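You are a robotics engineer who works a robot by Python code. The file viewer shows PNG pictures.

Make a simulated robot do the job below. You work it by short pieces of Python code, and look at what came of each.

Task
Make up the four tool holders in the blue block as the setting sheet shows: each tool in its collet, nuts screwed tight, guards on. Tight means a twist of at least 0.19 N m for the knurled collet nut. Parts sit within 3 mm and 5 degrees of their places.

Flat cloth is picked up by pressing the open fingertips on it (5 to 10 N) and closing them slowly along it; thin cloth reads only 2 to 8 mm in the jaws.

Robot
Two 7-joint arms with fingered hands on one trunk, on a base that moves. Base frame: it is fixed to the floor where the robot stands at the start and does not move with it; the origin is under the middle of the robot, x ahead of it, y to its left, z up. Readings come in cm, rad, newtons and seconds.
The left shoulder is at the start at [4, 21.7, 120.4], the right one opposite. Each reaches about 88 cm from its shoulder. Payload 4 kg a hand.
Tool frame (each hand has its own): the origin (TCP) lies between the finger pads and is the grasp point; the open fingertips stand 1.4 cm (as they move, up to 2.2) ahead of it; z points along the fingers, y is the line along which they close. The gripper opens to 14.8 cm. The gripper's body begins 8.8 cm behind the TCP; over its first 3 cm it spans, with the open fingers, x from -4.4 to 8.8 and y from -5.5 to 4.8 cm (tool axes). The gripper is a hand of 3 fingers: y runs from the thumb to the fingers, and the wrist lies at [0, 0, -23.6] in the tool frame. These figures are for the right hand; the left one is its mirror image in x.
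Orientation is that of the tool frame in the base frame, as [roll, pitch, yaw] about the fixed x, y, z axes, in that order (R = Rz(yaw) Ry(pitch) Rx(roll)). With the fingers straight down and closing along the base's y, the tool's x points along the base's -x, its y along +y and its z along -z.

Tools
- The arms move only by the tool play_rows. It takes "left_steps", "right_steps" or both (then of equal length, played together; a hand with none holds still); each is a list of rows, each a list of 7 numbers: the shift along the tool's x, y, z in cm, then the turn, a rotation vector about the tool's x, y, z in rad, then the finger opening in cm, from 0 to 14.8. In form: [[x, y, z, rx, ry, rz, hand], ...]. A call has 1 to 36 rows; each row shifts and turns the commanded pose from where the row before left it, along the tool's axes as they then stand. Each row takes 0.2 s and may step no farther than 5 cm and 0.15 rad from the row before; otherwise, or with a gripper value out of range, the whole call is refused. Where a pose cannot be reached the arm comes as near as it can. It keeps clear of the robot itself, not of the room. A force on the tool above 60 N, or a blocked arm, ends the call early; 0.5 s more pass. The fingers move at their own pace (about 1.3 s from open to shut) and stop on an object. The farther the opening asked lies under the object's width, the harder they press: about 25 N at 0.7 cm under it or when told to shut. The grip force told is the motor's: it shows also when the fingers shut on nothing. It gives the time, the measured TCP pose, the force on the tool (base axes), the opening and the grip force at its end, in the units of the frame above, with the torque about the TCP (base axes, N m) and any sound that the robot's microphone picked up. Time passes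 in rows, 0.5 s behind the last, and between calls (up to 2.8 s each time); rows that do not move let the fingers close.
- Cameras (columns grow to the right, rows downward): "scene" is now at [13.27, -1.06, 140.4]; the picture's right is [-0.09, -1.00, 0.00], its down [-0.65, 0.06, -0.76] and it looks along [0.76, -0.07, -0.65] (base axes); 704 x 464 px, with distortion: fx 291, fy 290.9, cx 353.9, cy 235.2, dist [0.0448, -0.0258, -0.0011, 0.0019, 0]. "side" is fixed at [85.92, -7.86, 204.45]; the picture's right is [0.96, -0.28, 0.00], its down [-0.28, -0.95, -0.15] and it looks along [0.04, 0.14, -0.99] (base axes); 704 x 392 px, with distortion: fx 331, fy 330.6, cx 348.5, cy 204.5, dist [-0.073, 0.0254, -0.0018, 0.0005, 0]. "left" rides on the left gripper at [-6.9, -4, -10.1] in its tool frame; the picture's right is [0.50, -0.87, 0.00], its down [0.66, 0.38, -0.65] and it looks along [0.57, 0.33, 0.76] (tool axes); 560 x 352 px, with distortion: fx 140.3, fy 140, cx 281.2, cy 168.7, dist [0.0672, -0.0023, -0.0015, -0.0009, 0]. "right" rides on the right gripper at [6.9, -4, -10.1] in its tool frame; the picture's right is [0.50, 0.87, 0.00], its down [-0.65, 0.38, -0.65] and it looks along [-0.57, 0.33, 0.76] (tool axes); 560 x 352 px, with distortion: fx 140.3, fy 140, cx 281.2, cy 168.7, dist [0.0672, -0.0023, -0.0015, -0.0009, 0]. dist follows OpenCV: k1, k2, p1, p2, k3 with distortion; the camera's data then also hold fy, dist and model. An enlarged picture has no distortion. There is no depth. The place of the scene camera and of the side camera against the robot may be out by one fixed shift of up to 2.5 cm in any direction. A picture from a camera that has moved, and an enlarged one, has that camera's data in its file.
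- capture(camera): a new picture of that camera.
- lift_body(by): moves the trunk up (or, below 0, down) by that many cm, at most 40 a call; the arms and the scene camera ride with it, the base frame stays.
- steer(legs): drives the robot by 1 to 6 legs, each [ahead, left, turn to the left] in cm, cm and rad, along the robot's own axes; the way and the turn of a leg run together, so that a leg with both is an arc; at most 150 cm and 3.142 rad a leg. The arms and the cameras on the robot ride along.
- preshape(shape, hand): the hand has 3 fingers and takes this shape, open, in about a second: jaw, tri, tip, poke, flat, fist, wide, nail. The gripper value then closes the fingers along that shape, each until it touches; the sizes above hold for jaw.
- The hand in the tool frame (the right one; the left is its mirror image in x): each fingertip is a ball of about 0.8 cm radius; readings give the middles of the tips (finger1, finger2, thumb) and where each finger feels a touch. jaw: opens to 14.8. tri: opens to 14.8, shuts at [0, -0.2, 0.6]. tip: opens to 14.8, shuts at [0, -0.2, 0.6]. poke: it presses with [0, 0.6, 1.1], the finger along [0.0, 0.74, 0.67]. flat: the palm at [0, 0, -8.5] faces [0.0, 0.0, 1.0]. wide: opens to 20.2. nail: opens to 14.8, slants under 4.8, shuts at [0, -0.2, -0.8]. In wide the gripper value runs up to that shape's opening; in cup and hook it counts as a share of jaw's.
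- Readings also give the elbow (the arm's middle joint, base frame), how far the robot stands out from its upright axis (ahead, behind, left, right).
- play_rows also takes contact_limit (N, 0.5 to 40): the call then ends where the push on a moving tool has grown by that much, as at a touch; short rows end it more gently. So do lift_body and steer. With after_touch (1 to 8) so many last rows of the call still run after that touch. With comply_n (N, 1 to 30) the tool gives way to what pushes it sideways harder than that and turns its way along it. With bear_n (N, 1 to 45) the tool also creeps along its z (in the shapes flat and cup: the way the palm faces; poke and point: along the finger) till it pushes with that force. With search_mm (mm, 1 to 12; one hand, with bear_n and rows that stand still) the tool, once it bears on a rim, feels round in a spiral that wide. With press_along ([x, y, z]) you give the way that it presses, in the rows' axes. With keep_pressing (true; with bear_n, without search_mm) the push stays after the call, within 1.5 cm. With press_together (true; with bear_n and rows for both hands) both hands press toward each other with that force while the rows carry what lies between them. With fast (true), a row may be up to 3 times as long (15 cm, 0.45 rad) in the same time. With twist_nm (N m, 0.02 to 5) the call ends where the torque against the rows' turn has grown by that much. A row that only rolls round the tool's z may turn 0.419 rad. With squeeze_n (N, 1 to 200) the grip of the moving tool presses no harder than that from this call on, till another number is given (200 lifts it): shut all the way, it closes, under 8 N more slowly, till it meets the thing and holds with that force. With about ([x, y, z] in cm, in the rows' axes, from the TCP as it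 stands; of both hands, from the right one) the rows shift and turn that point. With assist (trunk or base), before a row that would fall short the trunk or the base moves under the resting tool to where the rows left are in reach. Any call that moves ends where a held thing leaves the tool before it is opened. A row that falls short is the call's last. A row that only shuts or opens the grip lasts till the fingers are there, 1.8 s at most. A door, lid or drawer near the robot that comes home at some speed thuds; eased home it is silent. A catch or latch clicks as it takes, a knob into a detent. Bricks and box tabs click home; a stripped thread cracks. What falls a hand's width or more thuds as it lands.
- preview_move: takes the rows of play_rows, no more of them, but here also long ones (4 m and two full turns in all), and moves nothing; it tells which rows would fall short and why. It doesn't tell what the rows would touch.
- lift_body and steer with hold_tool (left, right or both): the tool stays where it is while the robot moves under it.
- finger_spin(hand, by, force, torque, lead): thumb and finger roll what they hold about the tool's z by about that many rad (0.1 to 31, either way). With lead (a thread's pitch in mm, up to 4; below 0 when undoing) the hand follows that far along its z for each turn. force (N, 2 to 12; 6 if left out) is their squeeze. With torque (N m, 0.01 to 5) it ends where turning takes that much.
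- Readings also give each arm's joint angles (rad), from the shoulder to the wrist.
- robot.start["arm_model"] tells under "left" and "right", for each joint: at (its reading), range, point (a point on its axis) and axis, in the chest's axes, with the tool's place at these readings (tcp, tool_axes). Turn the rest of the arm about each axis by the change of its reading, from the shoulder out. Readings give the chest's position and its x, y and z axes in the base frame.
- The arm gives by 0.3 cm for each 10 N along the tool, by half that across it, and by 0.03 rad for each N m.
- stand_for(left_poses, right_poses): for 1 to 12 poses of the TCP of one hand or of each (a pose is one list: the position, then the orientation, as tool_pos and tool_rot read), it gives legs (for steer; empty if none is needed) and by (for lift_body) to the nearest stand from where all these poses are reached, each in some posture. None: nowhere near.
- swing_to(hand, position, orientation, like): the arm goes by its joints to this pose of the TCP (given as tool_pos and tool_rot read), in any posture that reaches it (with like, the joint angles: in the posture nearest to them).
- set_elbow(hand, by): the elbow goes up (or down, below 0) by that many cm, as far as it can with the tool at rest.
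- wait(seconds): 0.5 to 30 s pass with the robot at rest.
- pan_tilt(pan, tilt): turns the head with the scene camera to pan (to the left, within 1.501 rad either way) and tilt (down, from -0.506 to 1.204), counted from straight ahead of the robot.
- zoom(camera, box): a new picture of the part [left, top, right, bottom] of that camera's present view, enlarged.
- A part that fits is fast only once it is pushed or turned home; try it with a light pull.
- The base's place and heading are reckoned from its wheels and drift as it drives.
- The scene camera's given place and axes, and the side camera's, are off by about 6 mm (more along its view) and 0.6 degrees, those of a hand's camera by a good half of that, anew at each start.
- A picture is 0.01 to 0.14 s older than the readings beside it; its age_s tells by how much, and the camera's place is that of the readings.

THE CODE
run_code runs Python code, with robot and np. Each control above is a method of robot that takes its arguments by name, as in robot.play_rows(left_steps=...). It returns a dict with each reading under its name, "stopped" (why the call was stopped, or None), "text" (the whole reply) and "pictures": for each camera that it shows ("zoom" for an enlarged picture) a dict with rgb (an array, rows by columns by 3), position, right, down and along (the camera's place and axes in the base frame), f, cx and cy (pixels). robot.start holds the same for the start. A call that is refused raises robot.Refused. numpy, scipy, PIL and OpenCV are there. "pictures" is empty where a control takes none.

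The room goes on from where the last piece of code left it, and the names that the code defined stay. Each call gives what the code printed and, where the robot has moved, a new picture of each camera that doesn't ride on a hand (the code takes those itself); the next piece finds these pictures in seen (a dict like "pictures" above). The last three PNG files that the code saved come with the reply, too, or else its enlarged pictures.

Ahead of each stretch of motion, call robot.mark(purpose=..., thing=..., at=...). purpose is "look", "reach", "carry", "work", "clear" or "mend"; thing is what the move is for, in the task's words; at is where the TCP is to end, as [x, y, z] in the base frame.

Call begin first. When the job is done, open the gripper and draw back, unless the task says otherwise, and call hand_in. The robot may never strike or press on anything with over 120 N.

Request:
begin()

```text
The code runs in /workdir/runs/start0.
clock: 0.0
left_tool_pos: [34.91, 28.85, 108.6]
left_tool_rot: [3.141, -0.002, -3.141]
left_ft_force: [-0.6, -0.6, 1.2]
left_torque: [-0.01, 0.0, 0.01]
left_width: 14.8
left_grasp_force: 0.0
left_shape: jaw
left_fingertips: [[-7.12, 4.03, 0.6], [7.15, 4.04, 0.6], [0.07, -8.16, 0.57]]
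left_joint angles: [1.663, 1.091, -1.22, 2.274, -2.145, 2.377, -1.227]
left_elbow: [23.22, 52.75, 123.13]
right_tool_pos: [39.18, -38.86, 116.6]
right_tool_rot: [-3.141, -0.003, 3.141]
right_ft_force: [0.0, 0.6, -0.7]
right_torque: [-0.02, -0.02, -0.01]
right_width: 14.81
right_grasp_force: 0.1
right_shape: jaw
right_fingertips: [[7.11, 4.15, 0.61], [-7.1, 4.06, 0.62], [-0.05, -8.18, 0.61]]
right_joint angles: [2.447, 1.143, -2.046, 1.869, -1.955, 2.248, 1.452]
right_elbow: [16.38, -53.64, 133.08]
trunk travel left (down, up): [-37.5, 13.1]
robot x, y, heading: [0.15, 0.05, 0.001]
stands out: [47.5, 27.6, 59.7, 61.3]
chest position: [0.37, 0.06, 120.4]
chest axes: [[1.0, 0.0, -0.0034], [0.0, 1.0, 0.0003], [0.0034, -0.0003, 1.0]]
head pan, tilt: [-0.094, 0.702]
at 0 s; pictures: scene, side
```

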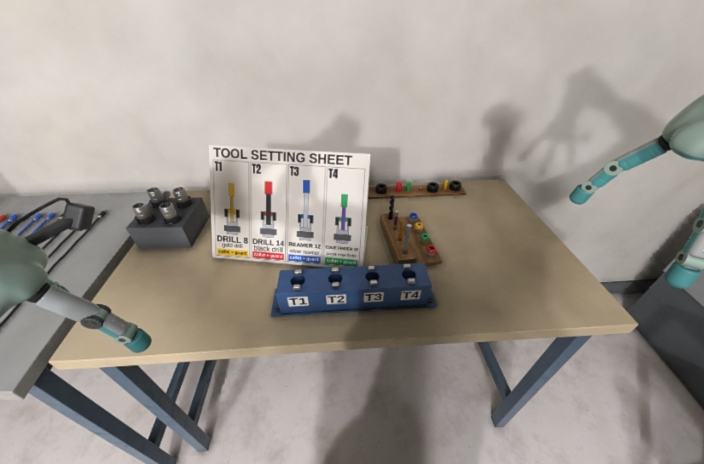

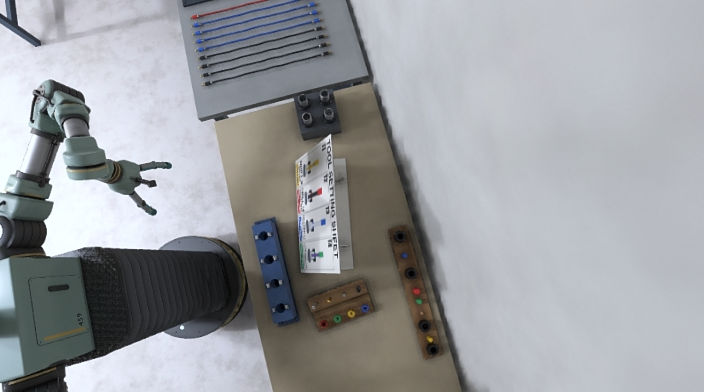

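```python
import os, json
from PIL import Image
print(robot.start.keys())
print(robot.start['arm_model'])
def sv(p,name):
    Image.fromarray(np.asarray(p['rgb']).astype(np.uint8)).save(name)
r=robot.zoom(camera='scene',box=[200,135,380,275]); z=r['pictures']['zoom']; print({k:(v if k!='rgb' else v.shape) for k,v in z.items()}); sv(z,'a.png')
r=robot.zoom(camera='scene',box=[360,165,480,275]); z=r['pictures']['zoom']; sv(z,'b.png')
r=robot.zoom(camera='scene',box=[115,170,225,260]); z=r['pictures']['zoom']; sv(z,'c.png')
```

```text
dict_keys(['stopped', 'text', 'clock', 'left_tool_pos', 'left_tool_rot', 'left_ft_force', 'left_torque', 'left_width', 'left_grasp_force', 'left_shape', 'left_fingertips', 'left_joint angles', 'left_elbow', 'right_tool_pos', 'right_tool_rot', 'right_ft_force', 'right_torque', 'right_width', 'right_grasp_force', 'right_shape', 'right_fingertips', 'right_joint angles', 'right_elbow', 'trunk travel left (down, up)', 'robot x, y, heading', 'stands out', 'chest position', 'chest axes', 'head pan, tilt', 'pictures', 'arm_model'])
{'left': {'at': [1.66382, 1.09066, -1.22033, 2.27364, -2.14431, 2.37784, -1.22627], 'range': [[-1.15192, 2.96706], [-0.40143, 2.56563], [-2.56563, 2.56563], [0.03491, 2.51327], [-2.86234, 2.86234], [-2.86234, 2.86234], [-3.00197, 3.00197]], 'point': [[3.59, 14.67, 0.09], [3.59, 21.69, 0.09], [8.63, 31.41, 0.57], [22.78, 52.78, 2.97], [28.14, 45.93, 6.5], [34.0, 28.85, 12.04], [34.03, 28.85, 6.54]], 'axis': [[0.0, -1.0, 0.0003], [-0.0962, 0.0003, 0.9954], [-0.4598, -0.8869, -0.0442], [0.3935, -0.1589, -0.9055], [-0.3101, 0.9043, -0.2934], [0.2896, 0.8152, 0.5016], [-0.0057, 0.0002, 1.0]], 'slides': [False, False, False, False, False, False, False], 'tcp': [34.13, 28.84, -11.52], 'tool_axes': [[-1.0, -0.0001, -0.0057], [-0.0001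, 1.0, -0.0002], [0.0057, -0.0002, -1.0]]}, 'right': {'at': [2.44678, 1.14406, -2.04535, 1.86942, -1.95494, 2.24729, 1.45281], 'range': [[-1.15192, 2.96706], [-0.40143, 2.56563], [-2.56563, 2.56563], [0.03491, 2.51327], [-2.86234, 2.86234], [-2.86234, 2.86234], [-3.00197, 3.00197]], 'point': [[3.59, -14.61, 0.1], [3.59, -21.62, 0.1], [6.48, -31.6, 3.6], [15.84, -53.76, 12.75], [24.05, -50.54, 15.95], [38.26, -38.83, 20.18], [38.29, -38.83, 14.68]], 'axis': [[0.0, -1.0, 0.0003], [0.7704, -0.0002, -0.6376], [0.2639, -0.9102, 0.3191], [-0.42, 0.1894, 0.8875], [0.7522, 0.6197, 0.2238], [0.1049, 0.86, -0.4994], [0.0058, 0.0002, -1.0]], 'slides': [False, False, False, False, False, False, False], 'tcp': [38.4, -38.83, -3.39], 'tool_axes': [[-1.0, 0.0002, -0.0058], [0.0002, 1.0, 0.0002], [0.0058, 0.0002, -1.0]]}}
{'position': array([ 13.27,  -1.06, 140.4 ]), 'right': array([-0.0936, -0.9956,  0.    ]), 'down': array([-0.6453,  0.0606, -0.7616]), 'along': array([ 0.7582, -0.0713, -0.6481]), 'f': 962.2, 'cx': 561.3, 'cy': 329.1, 'age_s': 0.112, 'rgb': (461, 704, 3)}
at 0 s; pictures: a.png, b.png, c.png
```

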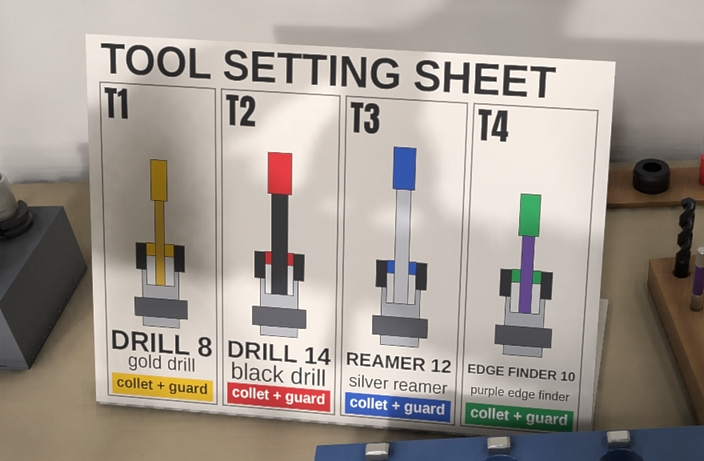

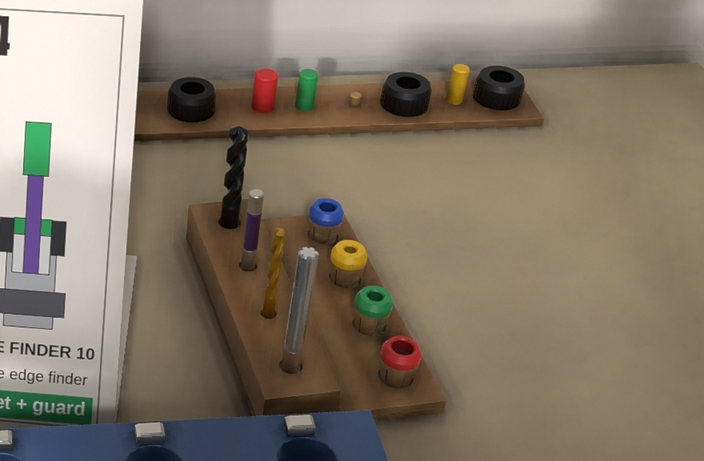

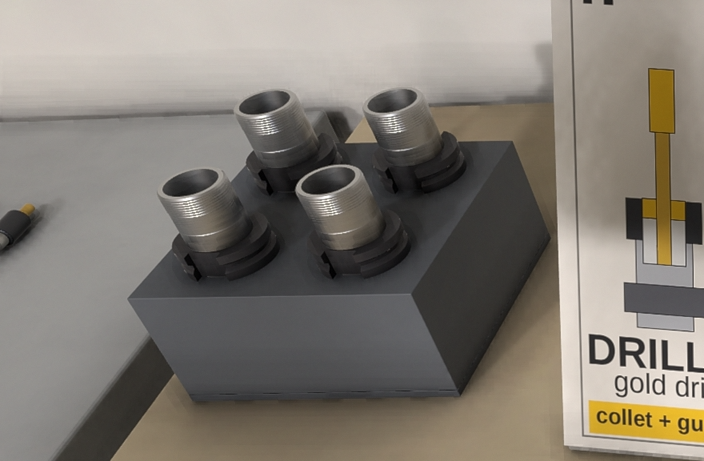

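```python
r=robot.zoom(camera='scene',box=[265,240,445,330]); z=r['pictures']['zoom']; sv(z,'a.png')
r=robot.zoom(camera='side',box=[235,205,325,335]); z=r['pictures']['zoom']; sv(z,'b.png')
r=robot.zoom(camera='side',box=[300,215,460,370]); z=r['pictures']['zoom']; sv(z,'c.png')
```

```text
at 0 s; pictures: a.png, b.png, c.png
```

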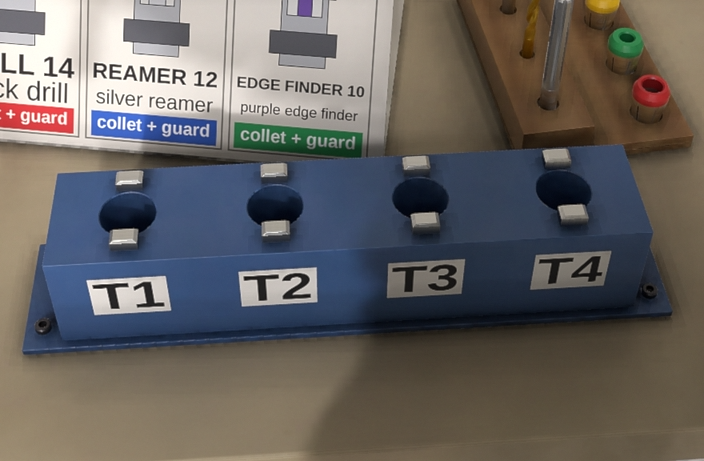

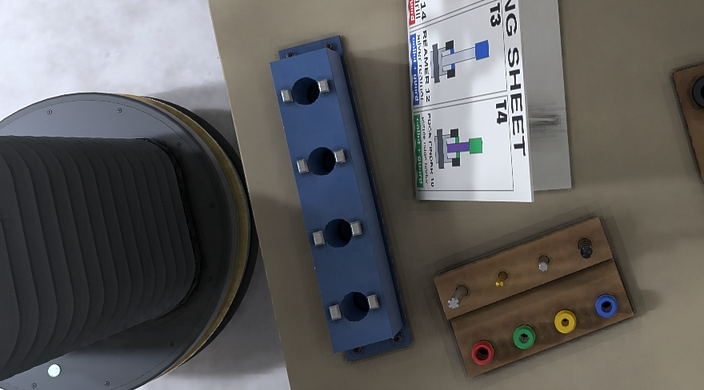

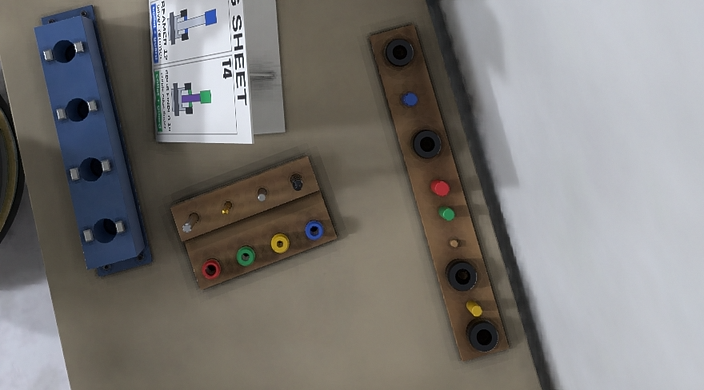

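```python
Z={}
def zm(cam,box,name):
    r=robot.zoom(camera=cam,box=box); z=r['pictures']['zoom']; sv(z,name+'.png'); Z[name]=z
    print(name,{k:(np.round(v,4).tolist() if k!='rgb' else v.shape) for k,v in z.items()})
    return z
zm('side',[280,80,350,145],'s_hold')
zm('side',[295,275,385,335],'s_tools')
zm('side',[370,220,440,295],'s_nuts1')
```

```text
s_hold {'position': [85.92, -7.86, 204.45], 'right': [0.9595, -0.2818, 0.0], 'down': [-0.2786, -0.9487, -0.1497], 'along': [0.0422, 0.1437, -0.9887], 'f': 1947.0, 'cx': 551.5, 'cy': 741.1, 'age_s': 0.119, 'rgb': (390, 704, 3)}
s_tools {'position': [85.92, -7.86, 204.45], 'right': [0.9595, -0.2818, 0.0], 'down': [-0.2786, -0.9487, -0.1497], 'along': [0.0422, 0.1437, -0.9887], 'f': 2092.0, 'cx': 406.7, 'cy': -448.1, 'age_s': 0.119, 'rgb': (390, 704, 3)}
s_nuts1 {'position': [85.92, -7.86, 204.45], 'right': [0.9595, -0.2818, 0.0], 'down': [-0.2786, -0.9487, -0.1497], 'along': [0.0422, 0.1437, -0.9887], 'f': 1694.0, 'cx': 60.0, 'cy': -79.4, 'age_s': 0.119, 'rgb': (390, 704, 3)}
at 0 s; pictures: s_hold.png, s_tools.png, s_nuts1.png
```

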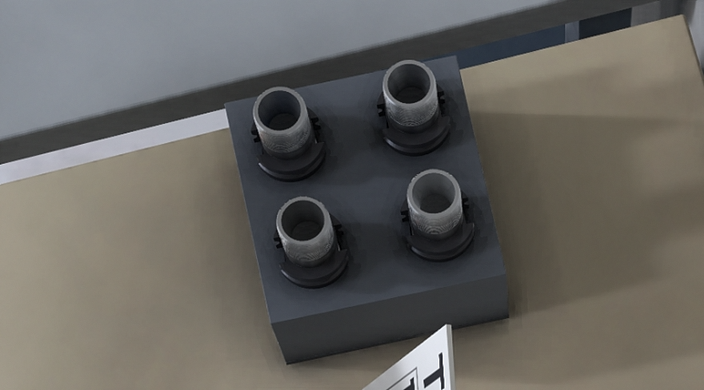

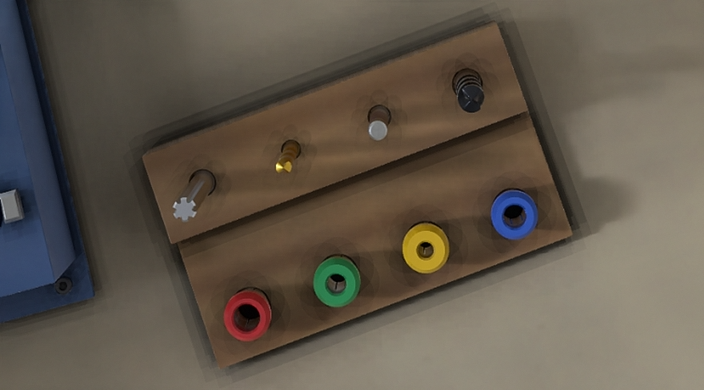

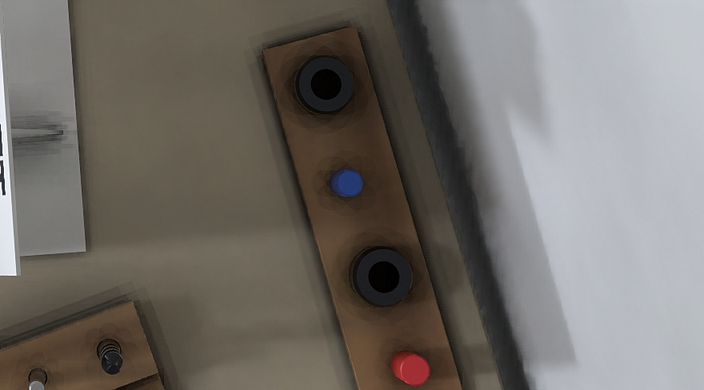

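```python
zm('side',[395,295,460,365],'s_nuts2')
zm('side',[240,210,310,272],'s_blk1')
zm('side',[245,268,315,330],'s_blk2')
```

```text
s_nuts2 {'position': [85.92, -7.86, 204.45], 'right': [0.9595, -0.2818, 0.0], 'down': [-0.2786, -0.9487, -0.1497], 'along': [0.0422, 0.1437, -0.9887], 'f': 1753.0, 'cx': -74.6, 'cy': -483.8, 'age_s': 0.119, 'rgb': (390, 704, 3)}
s_blk1 {'position': [85.92, -7.86, 204.45], 'right': [0.9595, -0.2818, 0.0], 'down': [-0.2786, -0.9487, -0.1497], 'along': [0.0422, 0.1437, -0.9887], 'f': 2050.9, 'cx': 811.7, 'cy': -34.1, 'age_s': 0.119, 'rgb': (390, 704, 3)}
s_blk2 {'position': [85.92, -7.86, 204.45], 'right': [0.9595, -0.2818, 0.0], 'down': [-0.2786, -0.9487, -0.1497], 'along': [0.0422, 0.1437, -0.9887], 'f': 2011.4, 'cx': 774.5, 'cy': -388.3, 'age_s': 0.119, 'rgb': (390, 704, 3)}
at 0 s; pictures: s_nuts2.png, s_blk1.png, s_blk2.png
```

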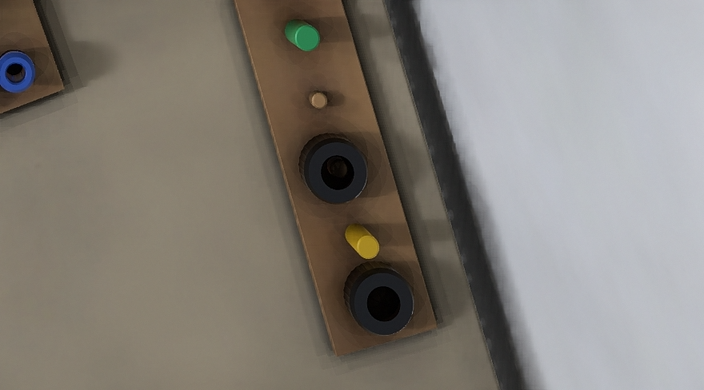

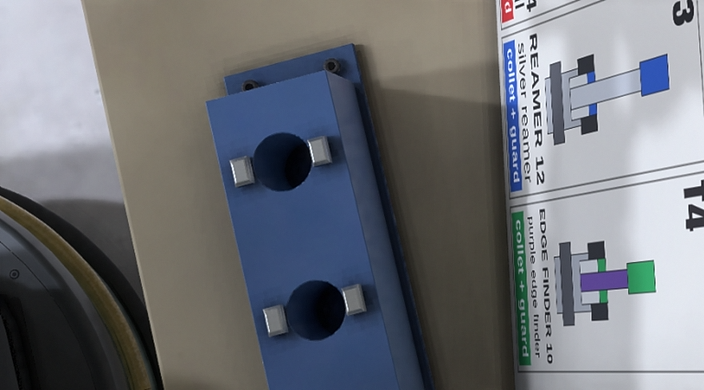

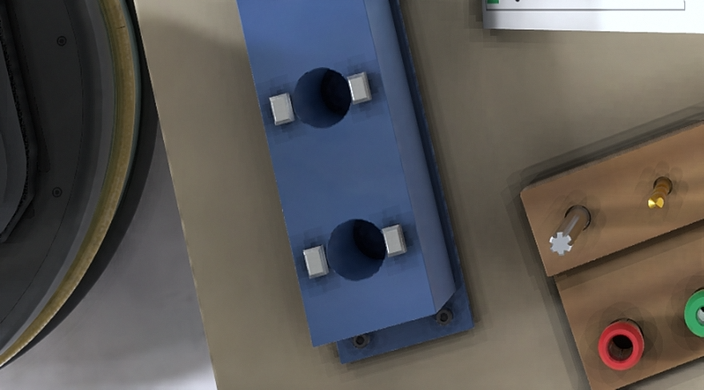

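```python
zm('scene',[275,255,355,320],'c_blk1')
zm('scene',[355,250,440,318],'c_blk2')
zm('scene',[372,190,452,268],'c_tools')
```

```text
c_blk1 {'position': [13.27, -1.06, 140.4], 'right': [-0.0936, -0.9956, 0.0], 'down': [-0.6453, 0.0606, -0.7616], 'along': [0.7582, -0.0713, -0.6481], 'f': 2069.5, 'cx': 628.0, 'cy': -141.0, 'age_s': 0.112, 'rgb': (461, 704, 3)}
c_blk2 {'position': [13.27, -1.06, 140.4], 'right': [-0.0936, -0.9956, 0.0], 'down': [-0.6453, 0.0606, -0.7616], 'along': [0.7582, -0.0713, -0.6481], 'f': 1976.2, 'cx': 57.7, 'cy': -100.6, 'age_s': 0.112, 'rgb': (461, 704, 3)}
c_tools {'position': [13.27, -1.06, 140.4], 'right': [-0.0936, -0.9956, 0.0], 'down': [-0.6453, 0.0606, -0.7616], 'along': [0.7582, -0.0713, -0.6481], 'f': 1719.7, 'cx': 10.7, 'cy': 266.7, 'age_s': 0.112, 'rgb': (461, 704, 3)}
at 0 s; pictures: c_blk1.png, c_blk2.png, c_tools.png
```

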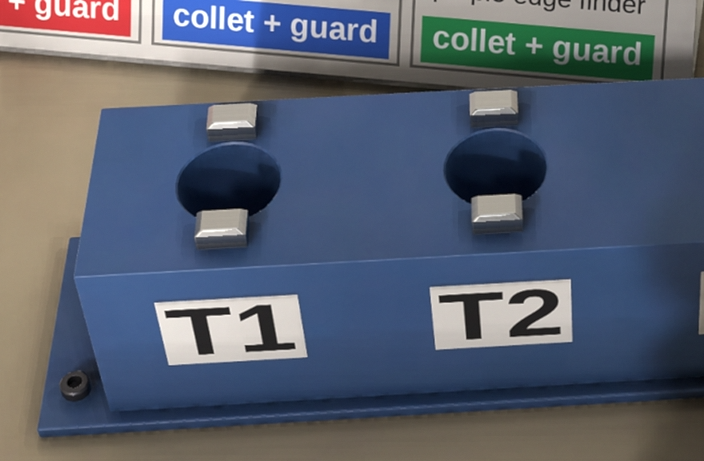

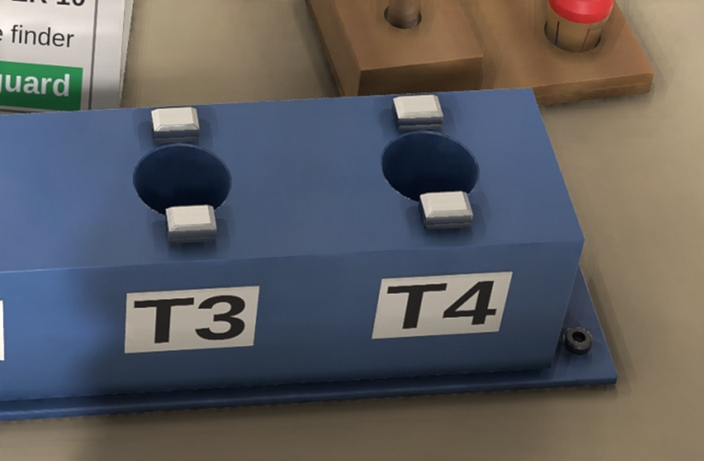

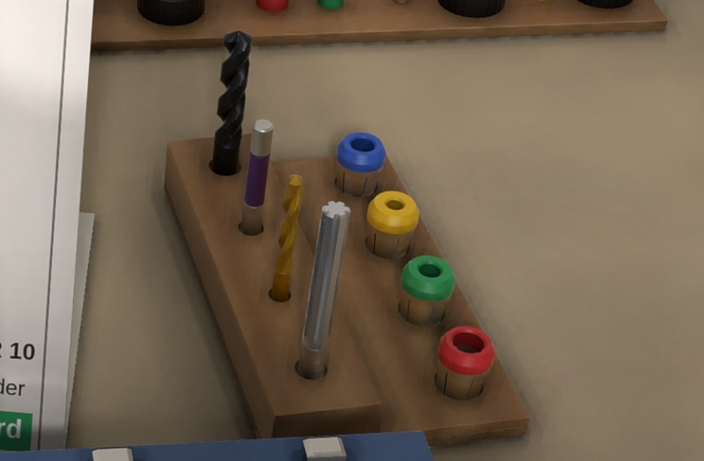

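```python
zm('scene',[360,165,420,205],'c_nuts1')
zm('scene',[412,165,472,205],'c_nuts2')
zm('scene',[125,180,205,235],'c_hold')
```

```text
c_nuts1 {'position': [13.27, -1.06, 140.4], 'right': [-0.0936, -0.9956, 0.0], 'down': [-0.6453, 0.0606, -0.7616], 'along': [0.7582, -0.0713, -0.6481], 'f': 3362.3, 'cx': -63.2, 'cy': 808.5, 'age_s': 0.112, 'rgb': (461, 704, 3)}
c_nuts2 {'position': [13.27, -1.06, 140.4], 'right': [-0.0936, -0.9956, 0.0], 'down': [-0.6453, 0.0606, -0.7616], 'along': [0.7582, -0.0713, -0.6481], 'f': 3362.3, 'cx': -657.6, 'cy': 806.5, 'age_s': 0.112, 'rgb': (461, 704, 3)}
c_hold {'position': [13.27, -1.06, 140.4], 'right': [-0.0936, -0.9956, 0.0], 'down': [-0.6453, 0.0606, -0.7616], 'along': [0.7582, -0.0713, -0.6481], 'f': 2456.3, 'cx': 1928.8, 'cy': 460.7, 'age_s': 0.112, 'rgb': (461, 704, 3)}
at 0 s; pictures: c_nuts1.png, c_nuts2.png, c_hold.png
```

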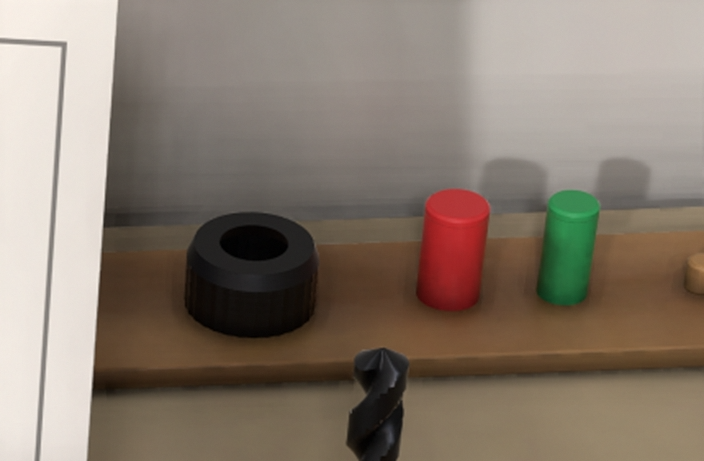

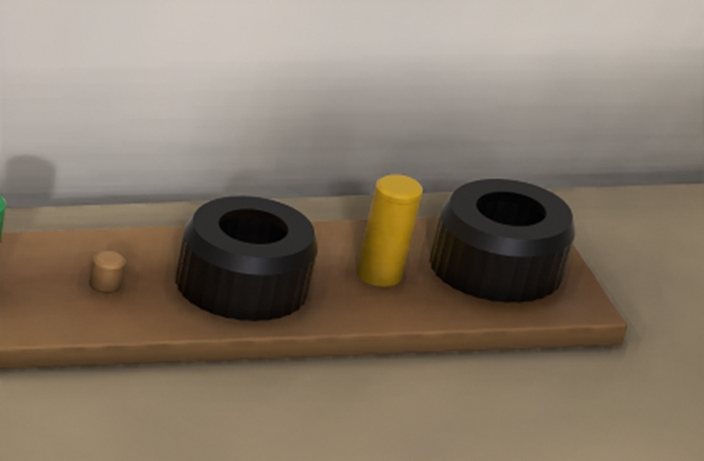

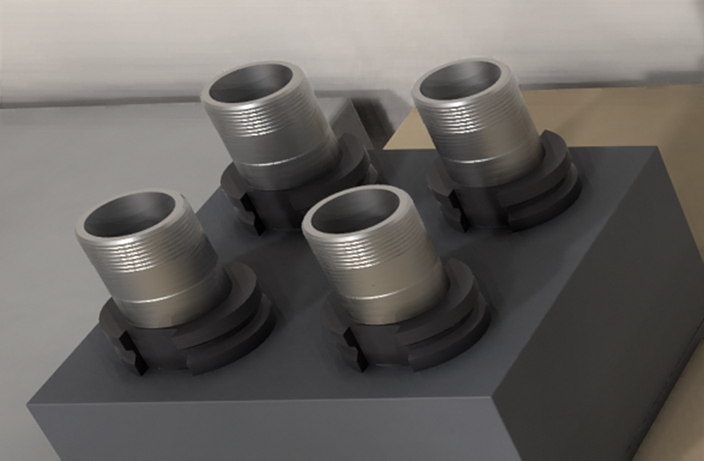

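```python
def ray(p,u,v):
    d=np.array(p['right'])*(u-p['cx'])/p['f']+np.array(p['down'])*(v-p['cy'])/p['f']+np.array(p['along'])
    return np.array(p['position'],float), d/np.linalg.norm(d)
def tri(*obs):
    A=np.zeros((3,3));b=np.zeros(3);rs=[]
    for p,u,v in obs:
        if isinstance(p,str): p=Z[p]
        o,d=ray(p,u,v);M=np.eye(3)-np.outer(d,d);A+=M;b+=M@o;rs.append((o,M))
    x=np.linalg.solve(A,b)
    return x,[float(np.linalg.norm(M@(x-o))) for o,M in rs]
def onz(p,u,v,z):
    if isinstance(p,str): p=Z[p]
    o,d=ray(p,u,v);return o+d*(z-o[2])/d[2]
def proj(p,X):
    if isinstance(p,str): p=Z[p]
    d=np.array(X,float)-np.array(p['position']);z=d@np.array(p['along'])
    return np.array([p['cx']+p['f']*(d@np.array(p['right']))/z,p['cy']+p['f']*(d@np.array(p['down']))/z])
pts={
'T1':(('s_blk1',281,161),('c_blk1',228,181)),
'T2':(('s_blk1',316,310),('c_blk1',495,167)),
'T3':(('s_blk2',322,97),('c_blk2',182,180)),
'T4':(('s_blk2',356,249),('c_blk2',430,167)),
'k1n':(('s_blk1',240,171),('c_blk1',221,220)),
'k1f':(('s_blk1',319,151),('c_blk1',232,112)),
'k4n':(('s_blk2',315,262),('c_blk2',446,203)),
'k4f':(('s_blk2',393,240),('c_blk2',417,104)),
'blk_nl':(('s_blk1',206,101),('c_blk1',76,276)),
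'blk_nr':(('s_blk2',312,347),('c_blk2',584,239)),
'blk_fr':(('s_blk2',434,316),('c_blk2',530,88)),
'plate_fr':(('s_blk2',473,330),('c_blk2',530,88)),
'plate_nr':(('s_blk2',341,363),('c_blk2',616,378)),
'cred':(('s_tools',247,315),('c_tools',466,342)),
'cgreen':(('s_tools',336,283),('c_tools',428,269)),
'cyel':(('s_tools',425,249),('c_tools',394,204)),
'cblue':(('s_tools',514,215),('c_tools',362,144)),
'ream_top':(('s_tools',185,208),('c_tools',336,208)),
'ream_hole':(('s_tools',202,183),('c_tools',311,368)),
'gold_top':(('s_tools',284,166),('c_tools',295,177)),
'gold_hole':(('s_tools',290,150),('c_tools',280,294)),
'edge_top':(('s_tools',378,129),('c_tools',263,125)),
'edge_hole':(('s_tools',380,116),('c_tools',251,227)),
'black_top':(('s_tools',470,97),('c_tools',238,35)),
'black_hole':(('s_tools',467,84),('c_tools',225,165)),
'nutB':(('s_nuts1',383,277),('c_nuts1',254,242)),
'gred':(('s_nuts1',412,369),('c_nuts1',457,204)),
'ggreen':(('s_nuts2',305,37),('c_nuts1',573,204)),
'peg':(('s_nuts2',319,100),('c_nuts2',109,259)),
'nutC':(('s_nuts2',337,172),('c_nuts2',252,226)),
'gyel':(('s_nuts2',367,247),('c_nuts2',399,187)),
'nutD':(('s_nuts2',383,304),('c_nuts2',510,208)),
'strip_nr':(('s_nuts2',337,355),('c_nuts2',626,323)),
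'H_nl':(('s_hold',279,110),('c_hold',130,214)),
'H_nr':(('s_hold',303,220),('c_hold',355,210)),
'H_fl':(('s_hold',409,83),('c_hold',251,82)),
'H_fr':(('s_hold',433,192),('c_hold',460,80)),
'rack_nr':(('s_hold',271,323),('c_hold',491,397)),
'rack_nl':(('s_hold',224,103),('c_hold',27,404)),
'rack_fr':(('s_hold',506,273),('c_hold',657,146)),
}
P0={}
for k,o in pts.items():
    x,e=tri(*o);P0[k]=x;print(k,np.round(x,2),np.round(e,2))
```

```text
T1 [58.99  7.26 88.49] [0.51 0.51]
T2 [58.87 -1.39 88.4 ] [0.45 0.45]
T3 [ 58.69 -10.01  88.38] [0.33 0.33]
T4 [ 58.46 -18.64  88.41] [0.23 0.23]
k1n [56.8   7.29 89.16] [0.51 0.51]
k1f [61.35  7.14 89.24] [0.54 0.54]
k4n [ 56.26 -18.6   89.03] [0.24 0.24]
k4f [ 60.74 -18.65  89.21] [0.26 0.26]
blk_nl [55.67 11.8  88.32] [0.54 0.54]
blk_nr [ 54.81 -23.04  88.39] [0.21 0.21]
blk_fr [ 61.76 -23.22  88.54] [0.32 0.32]
plate_fr [ 63.4  -24.4   86.76] [0.73 0.73]
plate_nr [ 54.26 -25.36  81.07] [0.21 0.21]
cred [ 70.77 -28.38  84.82] [0.22 0.22]
cgreen [ 75.94 -28.04  85.01] [0.28 0.28]
cyel [ 81.13 -27.69  85.07] [0.27 0.27]
cblue [ 86.34 -27.32  85.14] [0.28 0.28]
ream_top [ 70.29 -20.87  93.87] [0.23 0.23]
ream_hole [ 70.21 -20.92  84.32] [0.3 0.3]
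gold_top [ 75.5  -20.51  91.63] [0.28 0.28]
gold_hole [ 75.4  -20.56  84.45] [0.32 0.32]
edge_top [ 80.7  -20.16  90.91] [0.29 0.29]
edge_hole [ 80.71 -20.19  84.44] [0.33 0.33]
black_top [ 85.82 -19.74  92.87] [0.29 0.29]
black_hole [ 85.87 -19.84  84.6 ] [0.37 0.37]
nutB [105.56 -20.34  84.49] [0.41 0.41]
gred [105.37 -26.71  85.65] [0.33 0.33]
ggreen [105.23 -30.45  85.53] [0.33 0.33]
peg [105.24 -35.05  83.16] [0.32 0.32]
nutC [104.74 -39.42  84.44] [0.3 0.3]
gyel [104.98 -44.12  85.48] [0.27 0.27]
nutD [105.02 -48.05  84.48] [0.28 0.28]
strip_nr [101.46 -51.06  82.15] [0.21 0.21]
H_nl [85.42 50.74 93.95] [0.87 0.87]
H_nr [85.01 43.53 93.94] [0.84 0.84]
H_fl [93.46 50.17 94.02] [0.88 0.88]
H_fr [93.   42.99 93.99] [0.81 0.81]
rack_nr [81.32 39.91 88.73] [0.8 0.8]
rack_nl [82.17 54.85 88.85] [0.89 0.89]
rack_fr [96.28 38.87 88.86] [0.79 0.79]
at 0 s; pictures: none, as the robot has not moved
```

```python
zm('scene',[212,172,290,250],'sheet1')
zm('scene',[286,172,364,250],'sheet2')
zm('side',[0,200,280,392],'robot')
```

```text
sheet1 {'position': [13.27, -1.06, 140.4], 'right': [-0.0936, -0.9956, 0.0], 'down': [-0.6453, 0.0606, -0.7616], 'along': [0.7582, -0.0713, -0.6481], 'f': 1725.4, 'cx': 958.6, 'cy': 372.9, 'age_s': 0.112, 'rgb': (461, 704, 3)}
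sheet2 {'position': [13.27, -1.06, 140.4], 'right': [-0.0936, -0.9956, 0.0], 'down': [-0.6453, 0.0606, -0.7616], 'along': [0.7582, -0.0713, -0.6481], 'f': 1723.4, 'cx': 522.9, 'cy': 373.1, 'age_s': 0.112, 'rgb': (461, 704, 3)}
robot {'position': [85.92, -7.86, 204.45], 'right': [0.9595, -0.2818, 0.0], 'down': [-0.2786, -0.9487, -0.1497], 'along': [0.0422, 0.1437, -0.9887], 'f': 633.0, 'cx': 744.5, 'cy': 8.5, 'age_s': 0.119, 'rgb': (390, 704, 3)}
at 0 s; pictures: sheet1.png, sheet2.png, robot.png
```

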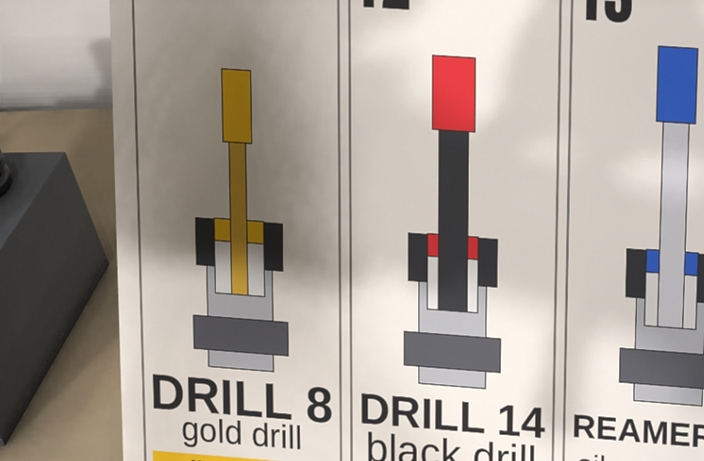

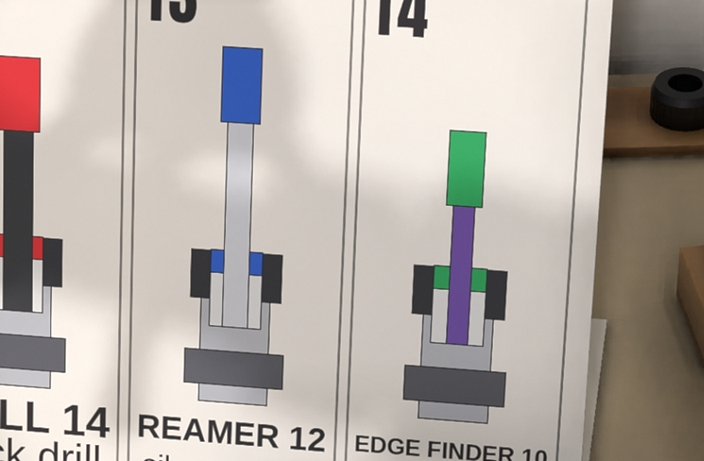

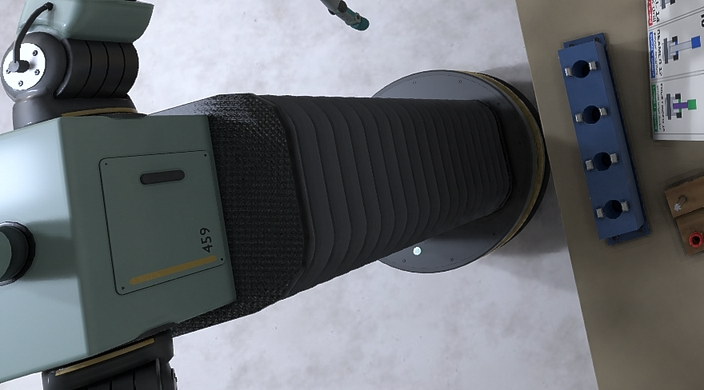

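```python
zm('scene',[195,130,385,280],'c_sheet')
zm('side',[270,120,380,290],'s_sheet')
for z in [20,25,30,70,80,85,90,95,100,105,110]:
    print(z,[np.round(onz('robot',u,v,z)[:2],1).tolist() for u,v in [(283,108),(305,262),(497,103),(510,192),(294,190),(505,150)]])
for u,v in [(515,0),(597,390)]: print('edge',onz('robot',u,v,81))
Rdown=[np.pi,0,np.pi]
for name,poses in {'nuts':[[105,-6,84],[105,-48,84],[58.7,7,104],[58.7,-18.6,104]],}.items():
    r=robot.stand_for(right_poses=[p+Rdown for p in poses]); print(r['text'])
r=robot.stand_for(left_poses=[p+Rdown for p in [[93.5,50,92],[93.5,50,102],[58.7,-18.6,92],[58.7,7,92]]]); print(r['text'])
```

```text
c_sheet {'position': [13.27, -1.06, 140.4], 'right': [-0.0936, -0.9956, 0.0], 'down': [-0.6453, 0.0606, -0.7616], 'along': [0.7582, -0.0713, -0.6481], 'f': 899.0, 'cx': 547.5, 'cy': 322.5, 'age_s': 0.112, 'rgb': (461, 704, 3)}
s_sheet {'position': [85.92, -7.86, 204.45], 'right': [0.9595, -0.2818, 0.0], 'down': [-0.2786, -0.9487, -0.1497], 'along': [0.0422, 0.1437, -0.9887], 'f': 752.3, 'cx': 406.0, 'cy': 193.6, 'age_s': 0.119, 'rgb': (390, 704, 3)}
20 [[-41.8, 28.6], [-43.5, -15.0], [17.6, 12.6], [15.5, -12.7], [-42.9, 5.1], [16.8, -1.0]]
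25 [[-38.4, 27.6], [-40.0, -14.8], [19.4, 12.1], [17.4, -12.5], [-39.4, 4.7], [18.7, -1.1]]
30 [[-34.9, 26.6], [-36.4, -14.6], [21.3, 11.5], [19.3, -12.4], [-35.9, 4.4], [20.5, -1.3]]
70 [[-7.2, 18.7], [-8.4, -13.1], [36.1, 7.1], [34.6, -11.4], [-8.0, 1.6], [35.5, -2.8]]
80 [[-0.3, 16.7], [-1.4, -12.7], [39.8, 6.0], [38.4, -11.1], [-1.0, 0.9], [39.3, -3.2]]
85 [[3.2, 15.7], [2.1, -12.5], [41.7, 5.4], [40.3, -11.0], [2.5, 0.5], [41.1, -3.4]]
90 [[6.6, 14.8], [5.6, -12.3], [43.5, 4.8], [42.2, -10.8], [6.0, 0.2], [43.0, -3.6]]
95 [[10.1, 13.8], [9.1, -12.1], [45.4, 4.3], [44.1, -10.7], [9.5, -0.2], [44.9, -3.8]]
100 [[13.6, 12.8], [12.7, -11.9], [47.2, 3.7], [46.0, -10.6], [13.0, -0.5], [46.8, -4.0]]
105 [[17.0, 11.8], [16.2, -11.7], [49.1, 3.2], [48.0, -10.5], [16.5, -0.9], [48.6, -4.1]]
110 [[20.5, 10.8], [19.7, -11.5], [50.9, 2.6], [49.9, -10.3], [20.0, -1.2], [50.5, -4.3]]
edge [48.14336962 24.49587622 81.        ]
edge [ 45.95450661 -49.32612752  81.        ]
legs: [[30.0, -30.0, 0.0], [0.0, 0.0, 1.571]]
by: -30.0
legs: [[30.0, 22.5, 0.0], [0.0, 0.0, -1.047]]
by: -20.0
at 0 s; pictures: scene, side, c_sheet.png, s_sheet.png
```

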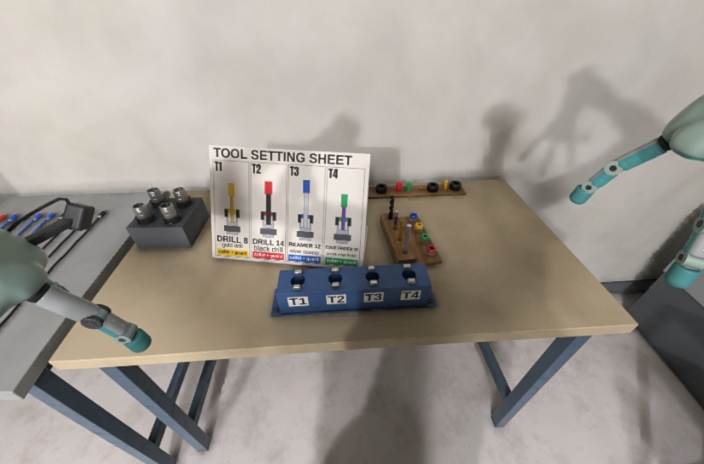

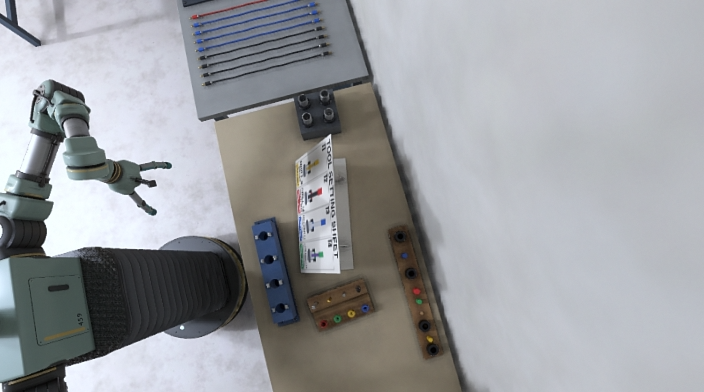

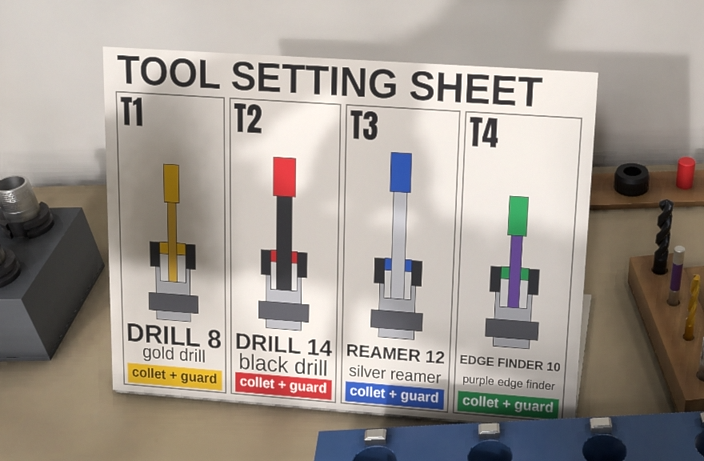

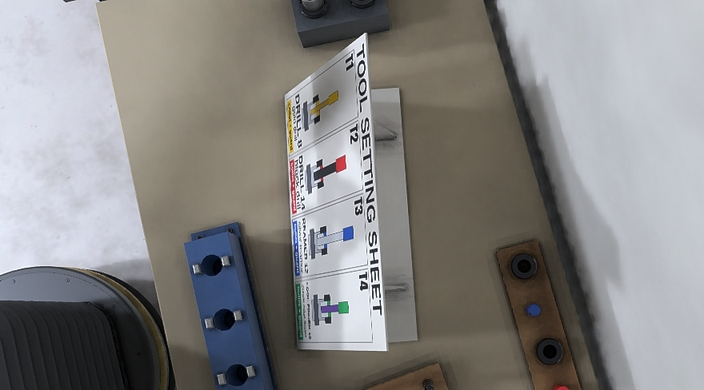

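```python
import cv2
S={}
for k,o in {'tl':(('s_sheet',366,33),('c_sheet',103,47)),'tr':(('s_sheet',385,350),('c_sheet',599,72)),'bl':(('s_sheet',285,95),('c_sheet',113,392)),'br':(('s_sheet',297,349),('c_sheet',561,424))}.items():
    x,e=tri(*o);S[k]=x;print(k,np.round(x,1),np.round(e,2))
print(np.linalg.norm(S['tl']-S['tr']),np.linalg.norm(S['tl']-S['bl']))
ex=(S['tr']-S['tl']);W=np.linalg.norm(ex);ex/=W;ey=S['bl']-S['tl'];ey-=ex*(ex@ey);Hh=np.linalg.norm(ey);ey/=Hh
n=np.cross(ex,ey)
def onpl(p,u,v):
    o,d=ray(Z[p],u,v);X=o+d*((S['tl']-o)@n)/(d@n);return np.round([(X-S['tl'])@ex,(X-S['tl'])@ey],2)
print('T3')
for nm,(u,v) in {'gtl':(223,46),'gtr':(263,48),'gbl':(220,122),'gbr':(260,124),'toolbl':(223,326),'toolbr':(248,327),'nut_tl':(191,249),'nut_tr':(282,255),'nut_bl':(191,296),'col_tl':(211,250),'col_tr':(263,253),'colb':(210,271),'fl_tl':(184,348),'fl_tr':(283,355),'fl_bl':(184,382),'h_l':(200,340),'h_r':(268,345),'bot':(198,401)}.items(): print(nm,onpl('sheet2',u,v))
print('T4',[onpl('sheet2',*q) for q in [(450,130),(486,132),(447,205),(447,343),(414,265)]])
print('T1',[onpl('sheet1',*q) for q in [(221,68),(251,70),(223,141),(231,294),(195,218)]])
print('T2',[onpl('sheet1',*q) for q in [(432,55),(475,57),(432,129),(439,310),(408,233)]])
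# diameters
for nm,p,a,b,z in [('nut',"s_nuts1",(353,277),(413,277),84),('nutbore','s_nuts1',(368,277),(398,277),84.5),('collet','s_tools',(402,249),(449,249),84.8),('holder','s_hold',(276,220),(330,220),94),('hbore','s_hold',(282,220),(324,220),94),('socket','s_blk2',(294,97),(351,97),88.4),('gred','s_nuts1',(395,369),(429,369),85.6),('gblue','s_nuts1',(334,183),(364,183),85.6),('flange','s_hold',(279,255),(350,255),89.5)]:
    print(nm,np.linalg.norm(onz(p,*a,z)-onz(p,*b,z)))
print('nutA',onz('s_nuts1',326,85,84.5),'gblue',onz('s_nuts1',349,183,85.6))
print('wall',onz('s_nuts1',385,0,81),onz('s_nuts2',505,390,81))
for u,v in [(636,324),(51,367)]: 
    p=robot.start['pictures']['scene'];print(onz(p,u,v,81))
print({k:v for k,v in robot.start['pictures']['scene'].items() if k!='rgb'})
```

```text
tl [ 90.9  29.3 108.1] [0.77 0.77]
tr [ 81.9 -12.  108.3] [0.21 0.21]
bl [76.1 32.7 81.3] [0.76 0.76]
br [67.5 -8.3 82.1] [0.94 0.94]
42.227814088724884 30.749970603790214
T3
gtl [24.73  7.4 ]
gtr [26.55  7.39]
gbl [24.67 10.76]
gbr [26.5  10.74]
toolbl [25.01 20.04]
toolbr [26.18 20.  ]
nut_tl [23.44 16.58]
nut_tr [27.67 16.57]
nut_bl [23.48 18.75]
col_tl [24.37 16.57]
col_tr [26.79 16.54]
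colb [24.35 17.53]
fl_tl [23.19 21.2 ]
fl_tr [27.85 21.18]
fl_bl [23.22 22.8 ]
h_l [23.94 20.77]
h_r [27.14 20.77]
bot [23.9  23.65]
T4 [array([35.1, 10.5]), array([36.7 , 10.49]), array([35.12, 13.82]), array([35.41, 20.07]), array([33.74, 16.62])]
T1 [array([4.27, 9.55]), array([5.71, 9.55]), array([ 4.27, 12.87]), array([ 4.46, 20.  ]), array([ 2.79, 16.53])]
T2 [array([14.3,  8.4]), array([16.3 ,  8.38]), array([14.28, 11.72]), array([14.58, 20.05]), array([13.11, 16.55])]
nut 4.181888993037711
nutbore 2.0822647767325573
collet 2.58832451069699
holder 3.229282674076178
hbore 2.511664302059242
socket 3.209117654581396
gred 2.319771996681474
gblue 2.080106471066463
flange 4.406397317586307
nutA [105.7470165   -6.97754688  84.5       ] gblue [105.0341374  -13.88877546  85.6       ]
wall [112.35588337  -2.25991915  81.        ] [111.52808227 -56.89558861  81.        ]
[ 45.01363703 -69.73269636  81.        ]
[46.96783101 58.30506414 81.        ]
{'position': array([ 13.27,  -1.06, 140.4 ]), 'right': array([-0.0936, -0.9956,  0.    ]), 'down': array([-0.6453,  0.0606, -0.7616]), 'along': array([ 0.7582, -0.0713, -0.6481]), 'f': 291.0, 'cx': 353.9, 'cy': 235.2, 'fy': 290.9, 'dist': array([ 0.0448, -0.0258, -0.0011,  0.0019,  0.    ]), 'model': 'radial', 'age_s': 0.112}
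at 0 s; pictures: none, as the robot has not moved
```

```python
r=robot.capture(camera='left');p=r['pictures']['left'];sv(p,'a.png');print(r['text']);print({k:v for k,v in p.items() if k!='rgb'})
r=robot.capture(camera='right');p=r['pictures']['right'];sv(p,'b.png')
zm('side',[80,135,185,225],'lh')
```

```text
taken
{'position': array([ 41.64,  24.75, 118.61]), 'right': array([-4.991e-01, -8.665e-01,  3.000e-04]), 'down': array([-0.655 ,  0.3776,  0.6545]), 'along': array([-0.5673,  0.3265, -0.7561]), 'f': 140.3, 'cx': 281.2, 'cy': 168.7, 'fy': 140.0, 'dist': array([ 0.0672, -0.0023, -0.0015, -0.0009,  0.    ]), 'model': 'radial', 'age_s': 0.117}
lh {'position': [85.92, -7.86, 204.45], 'right': [0.9595, -0.2818, 0.0], 'down': [-0.2786, -0.9487, -0.1497], 'along': [0.0422, 0.1437, -0.9887], 'f': 1376.3, 'cx': 1280.2, 'cy': 299.4, 'age_s': 0.119, 'rgb': (390, 704, 3)}
at 0 s; pictures: a.png, b.png, lh.png
```

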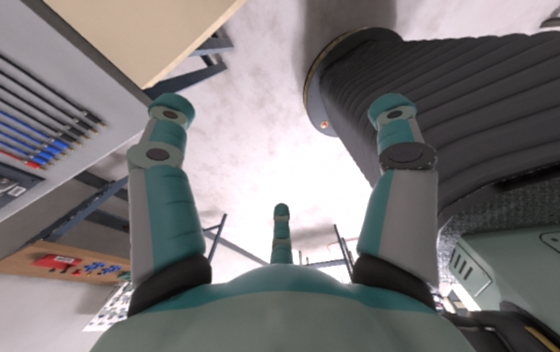

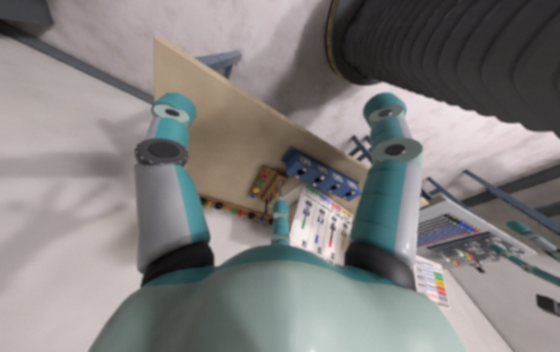

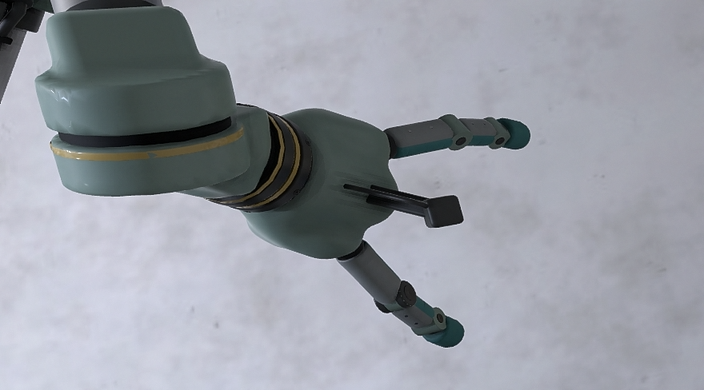

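```python
zm('scene',[440,300,660,445],'legR')
zm('scene',[40,330,240,464],'legL')
zm('scene',[480,130,704,464],'rightside')
```

```text
legR {'position': [13.27, -1.06, 140.4], 'right': [-0.0936, -0.9956, 0.0], 'down': [-0.6453, 0.0606, -0.7616], 'along': [0.7582, -0.0713, -0.6481], 'f': 925.4, 'cx': -263.6, 'cy': -202.9, 'age_s': 0.112, 'rgb': (461, 704, 3)}
legL {'position': [13.27, -1.06, 140.4], 'right': [-0.0936, -0.9956, 0.0], 'down': [-0.6453, 0.0606, -0.7616], 'along': [0.7582, -0.0713, -0.6481], 'f': 970.4, 'cx': 1070.1, 'cy': -312.6, 'age_s': 0.112, 'rgb': (461, 704, 3)}
rightside {'position': [13.27, -1.06, 140.4], 'right': [-0.0936, -0.9956, 0.0], 'down': [-0.6453, 0.0606, -0.7616], 'along': [0.7582, -0.0713, -0.6481], 'f': 396.8, 'cx': 193.7, 'cy': 141.3, 'age_s': 0.112, 'rgb': (461, 704, 3)}
at 0 s; pictures: legR.png, legL.png, rightside.png
```

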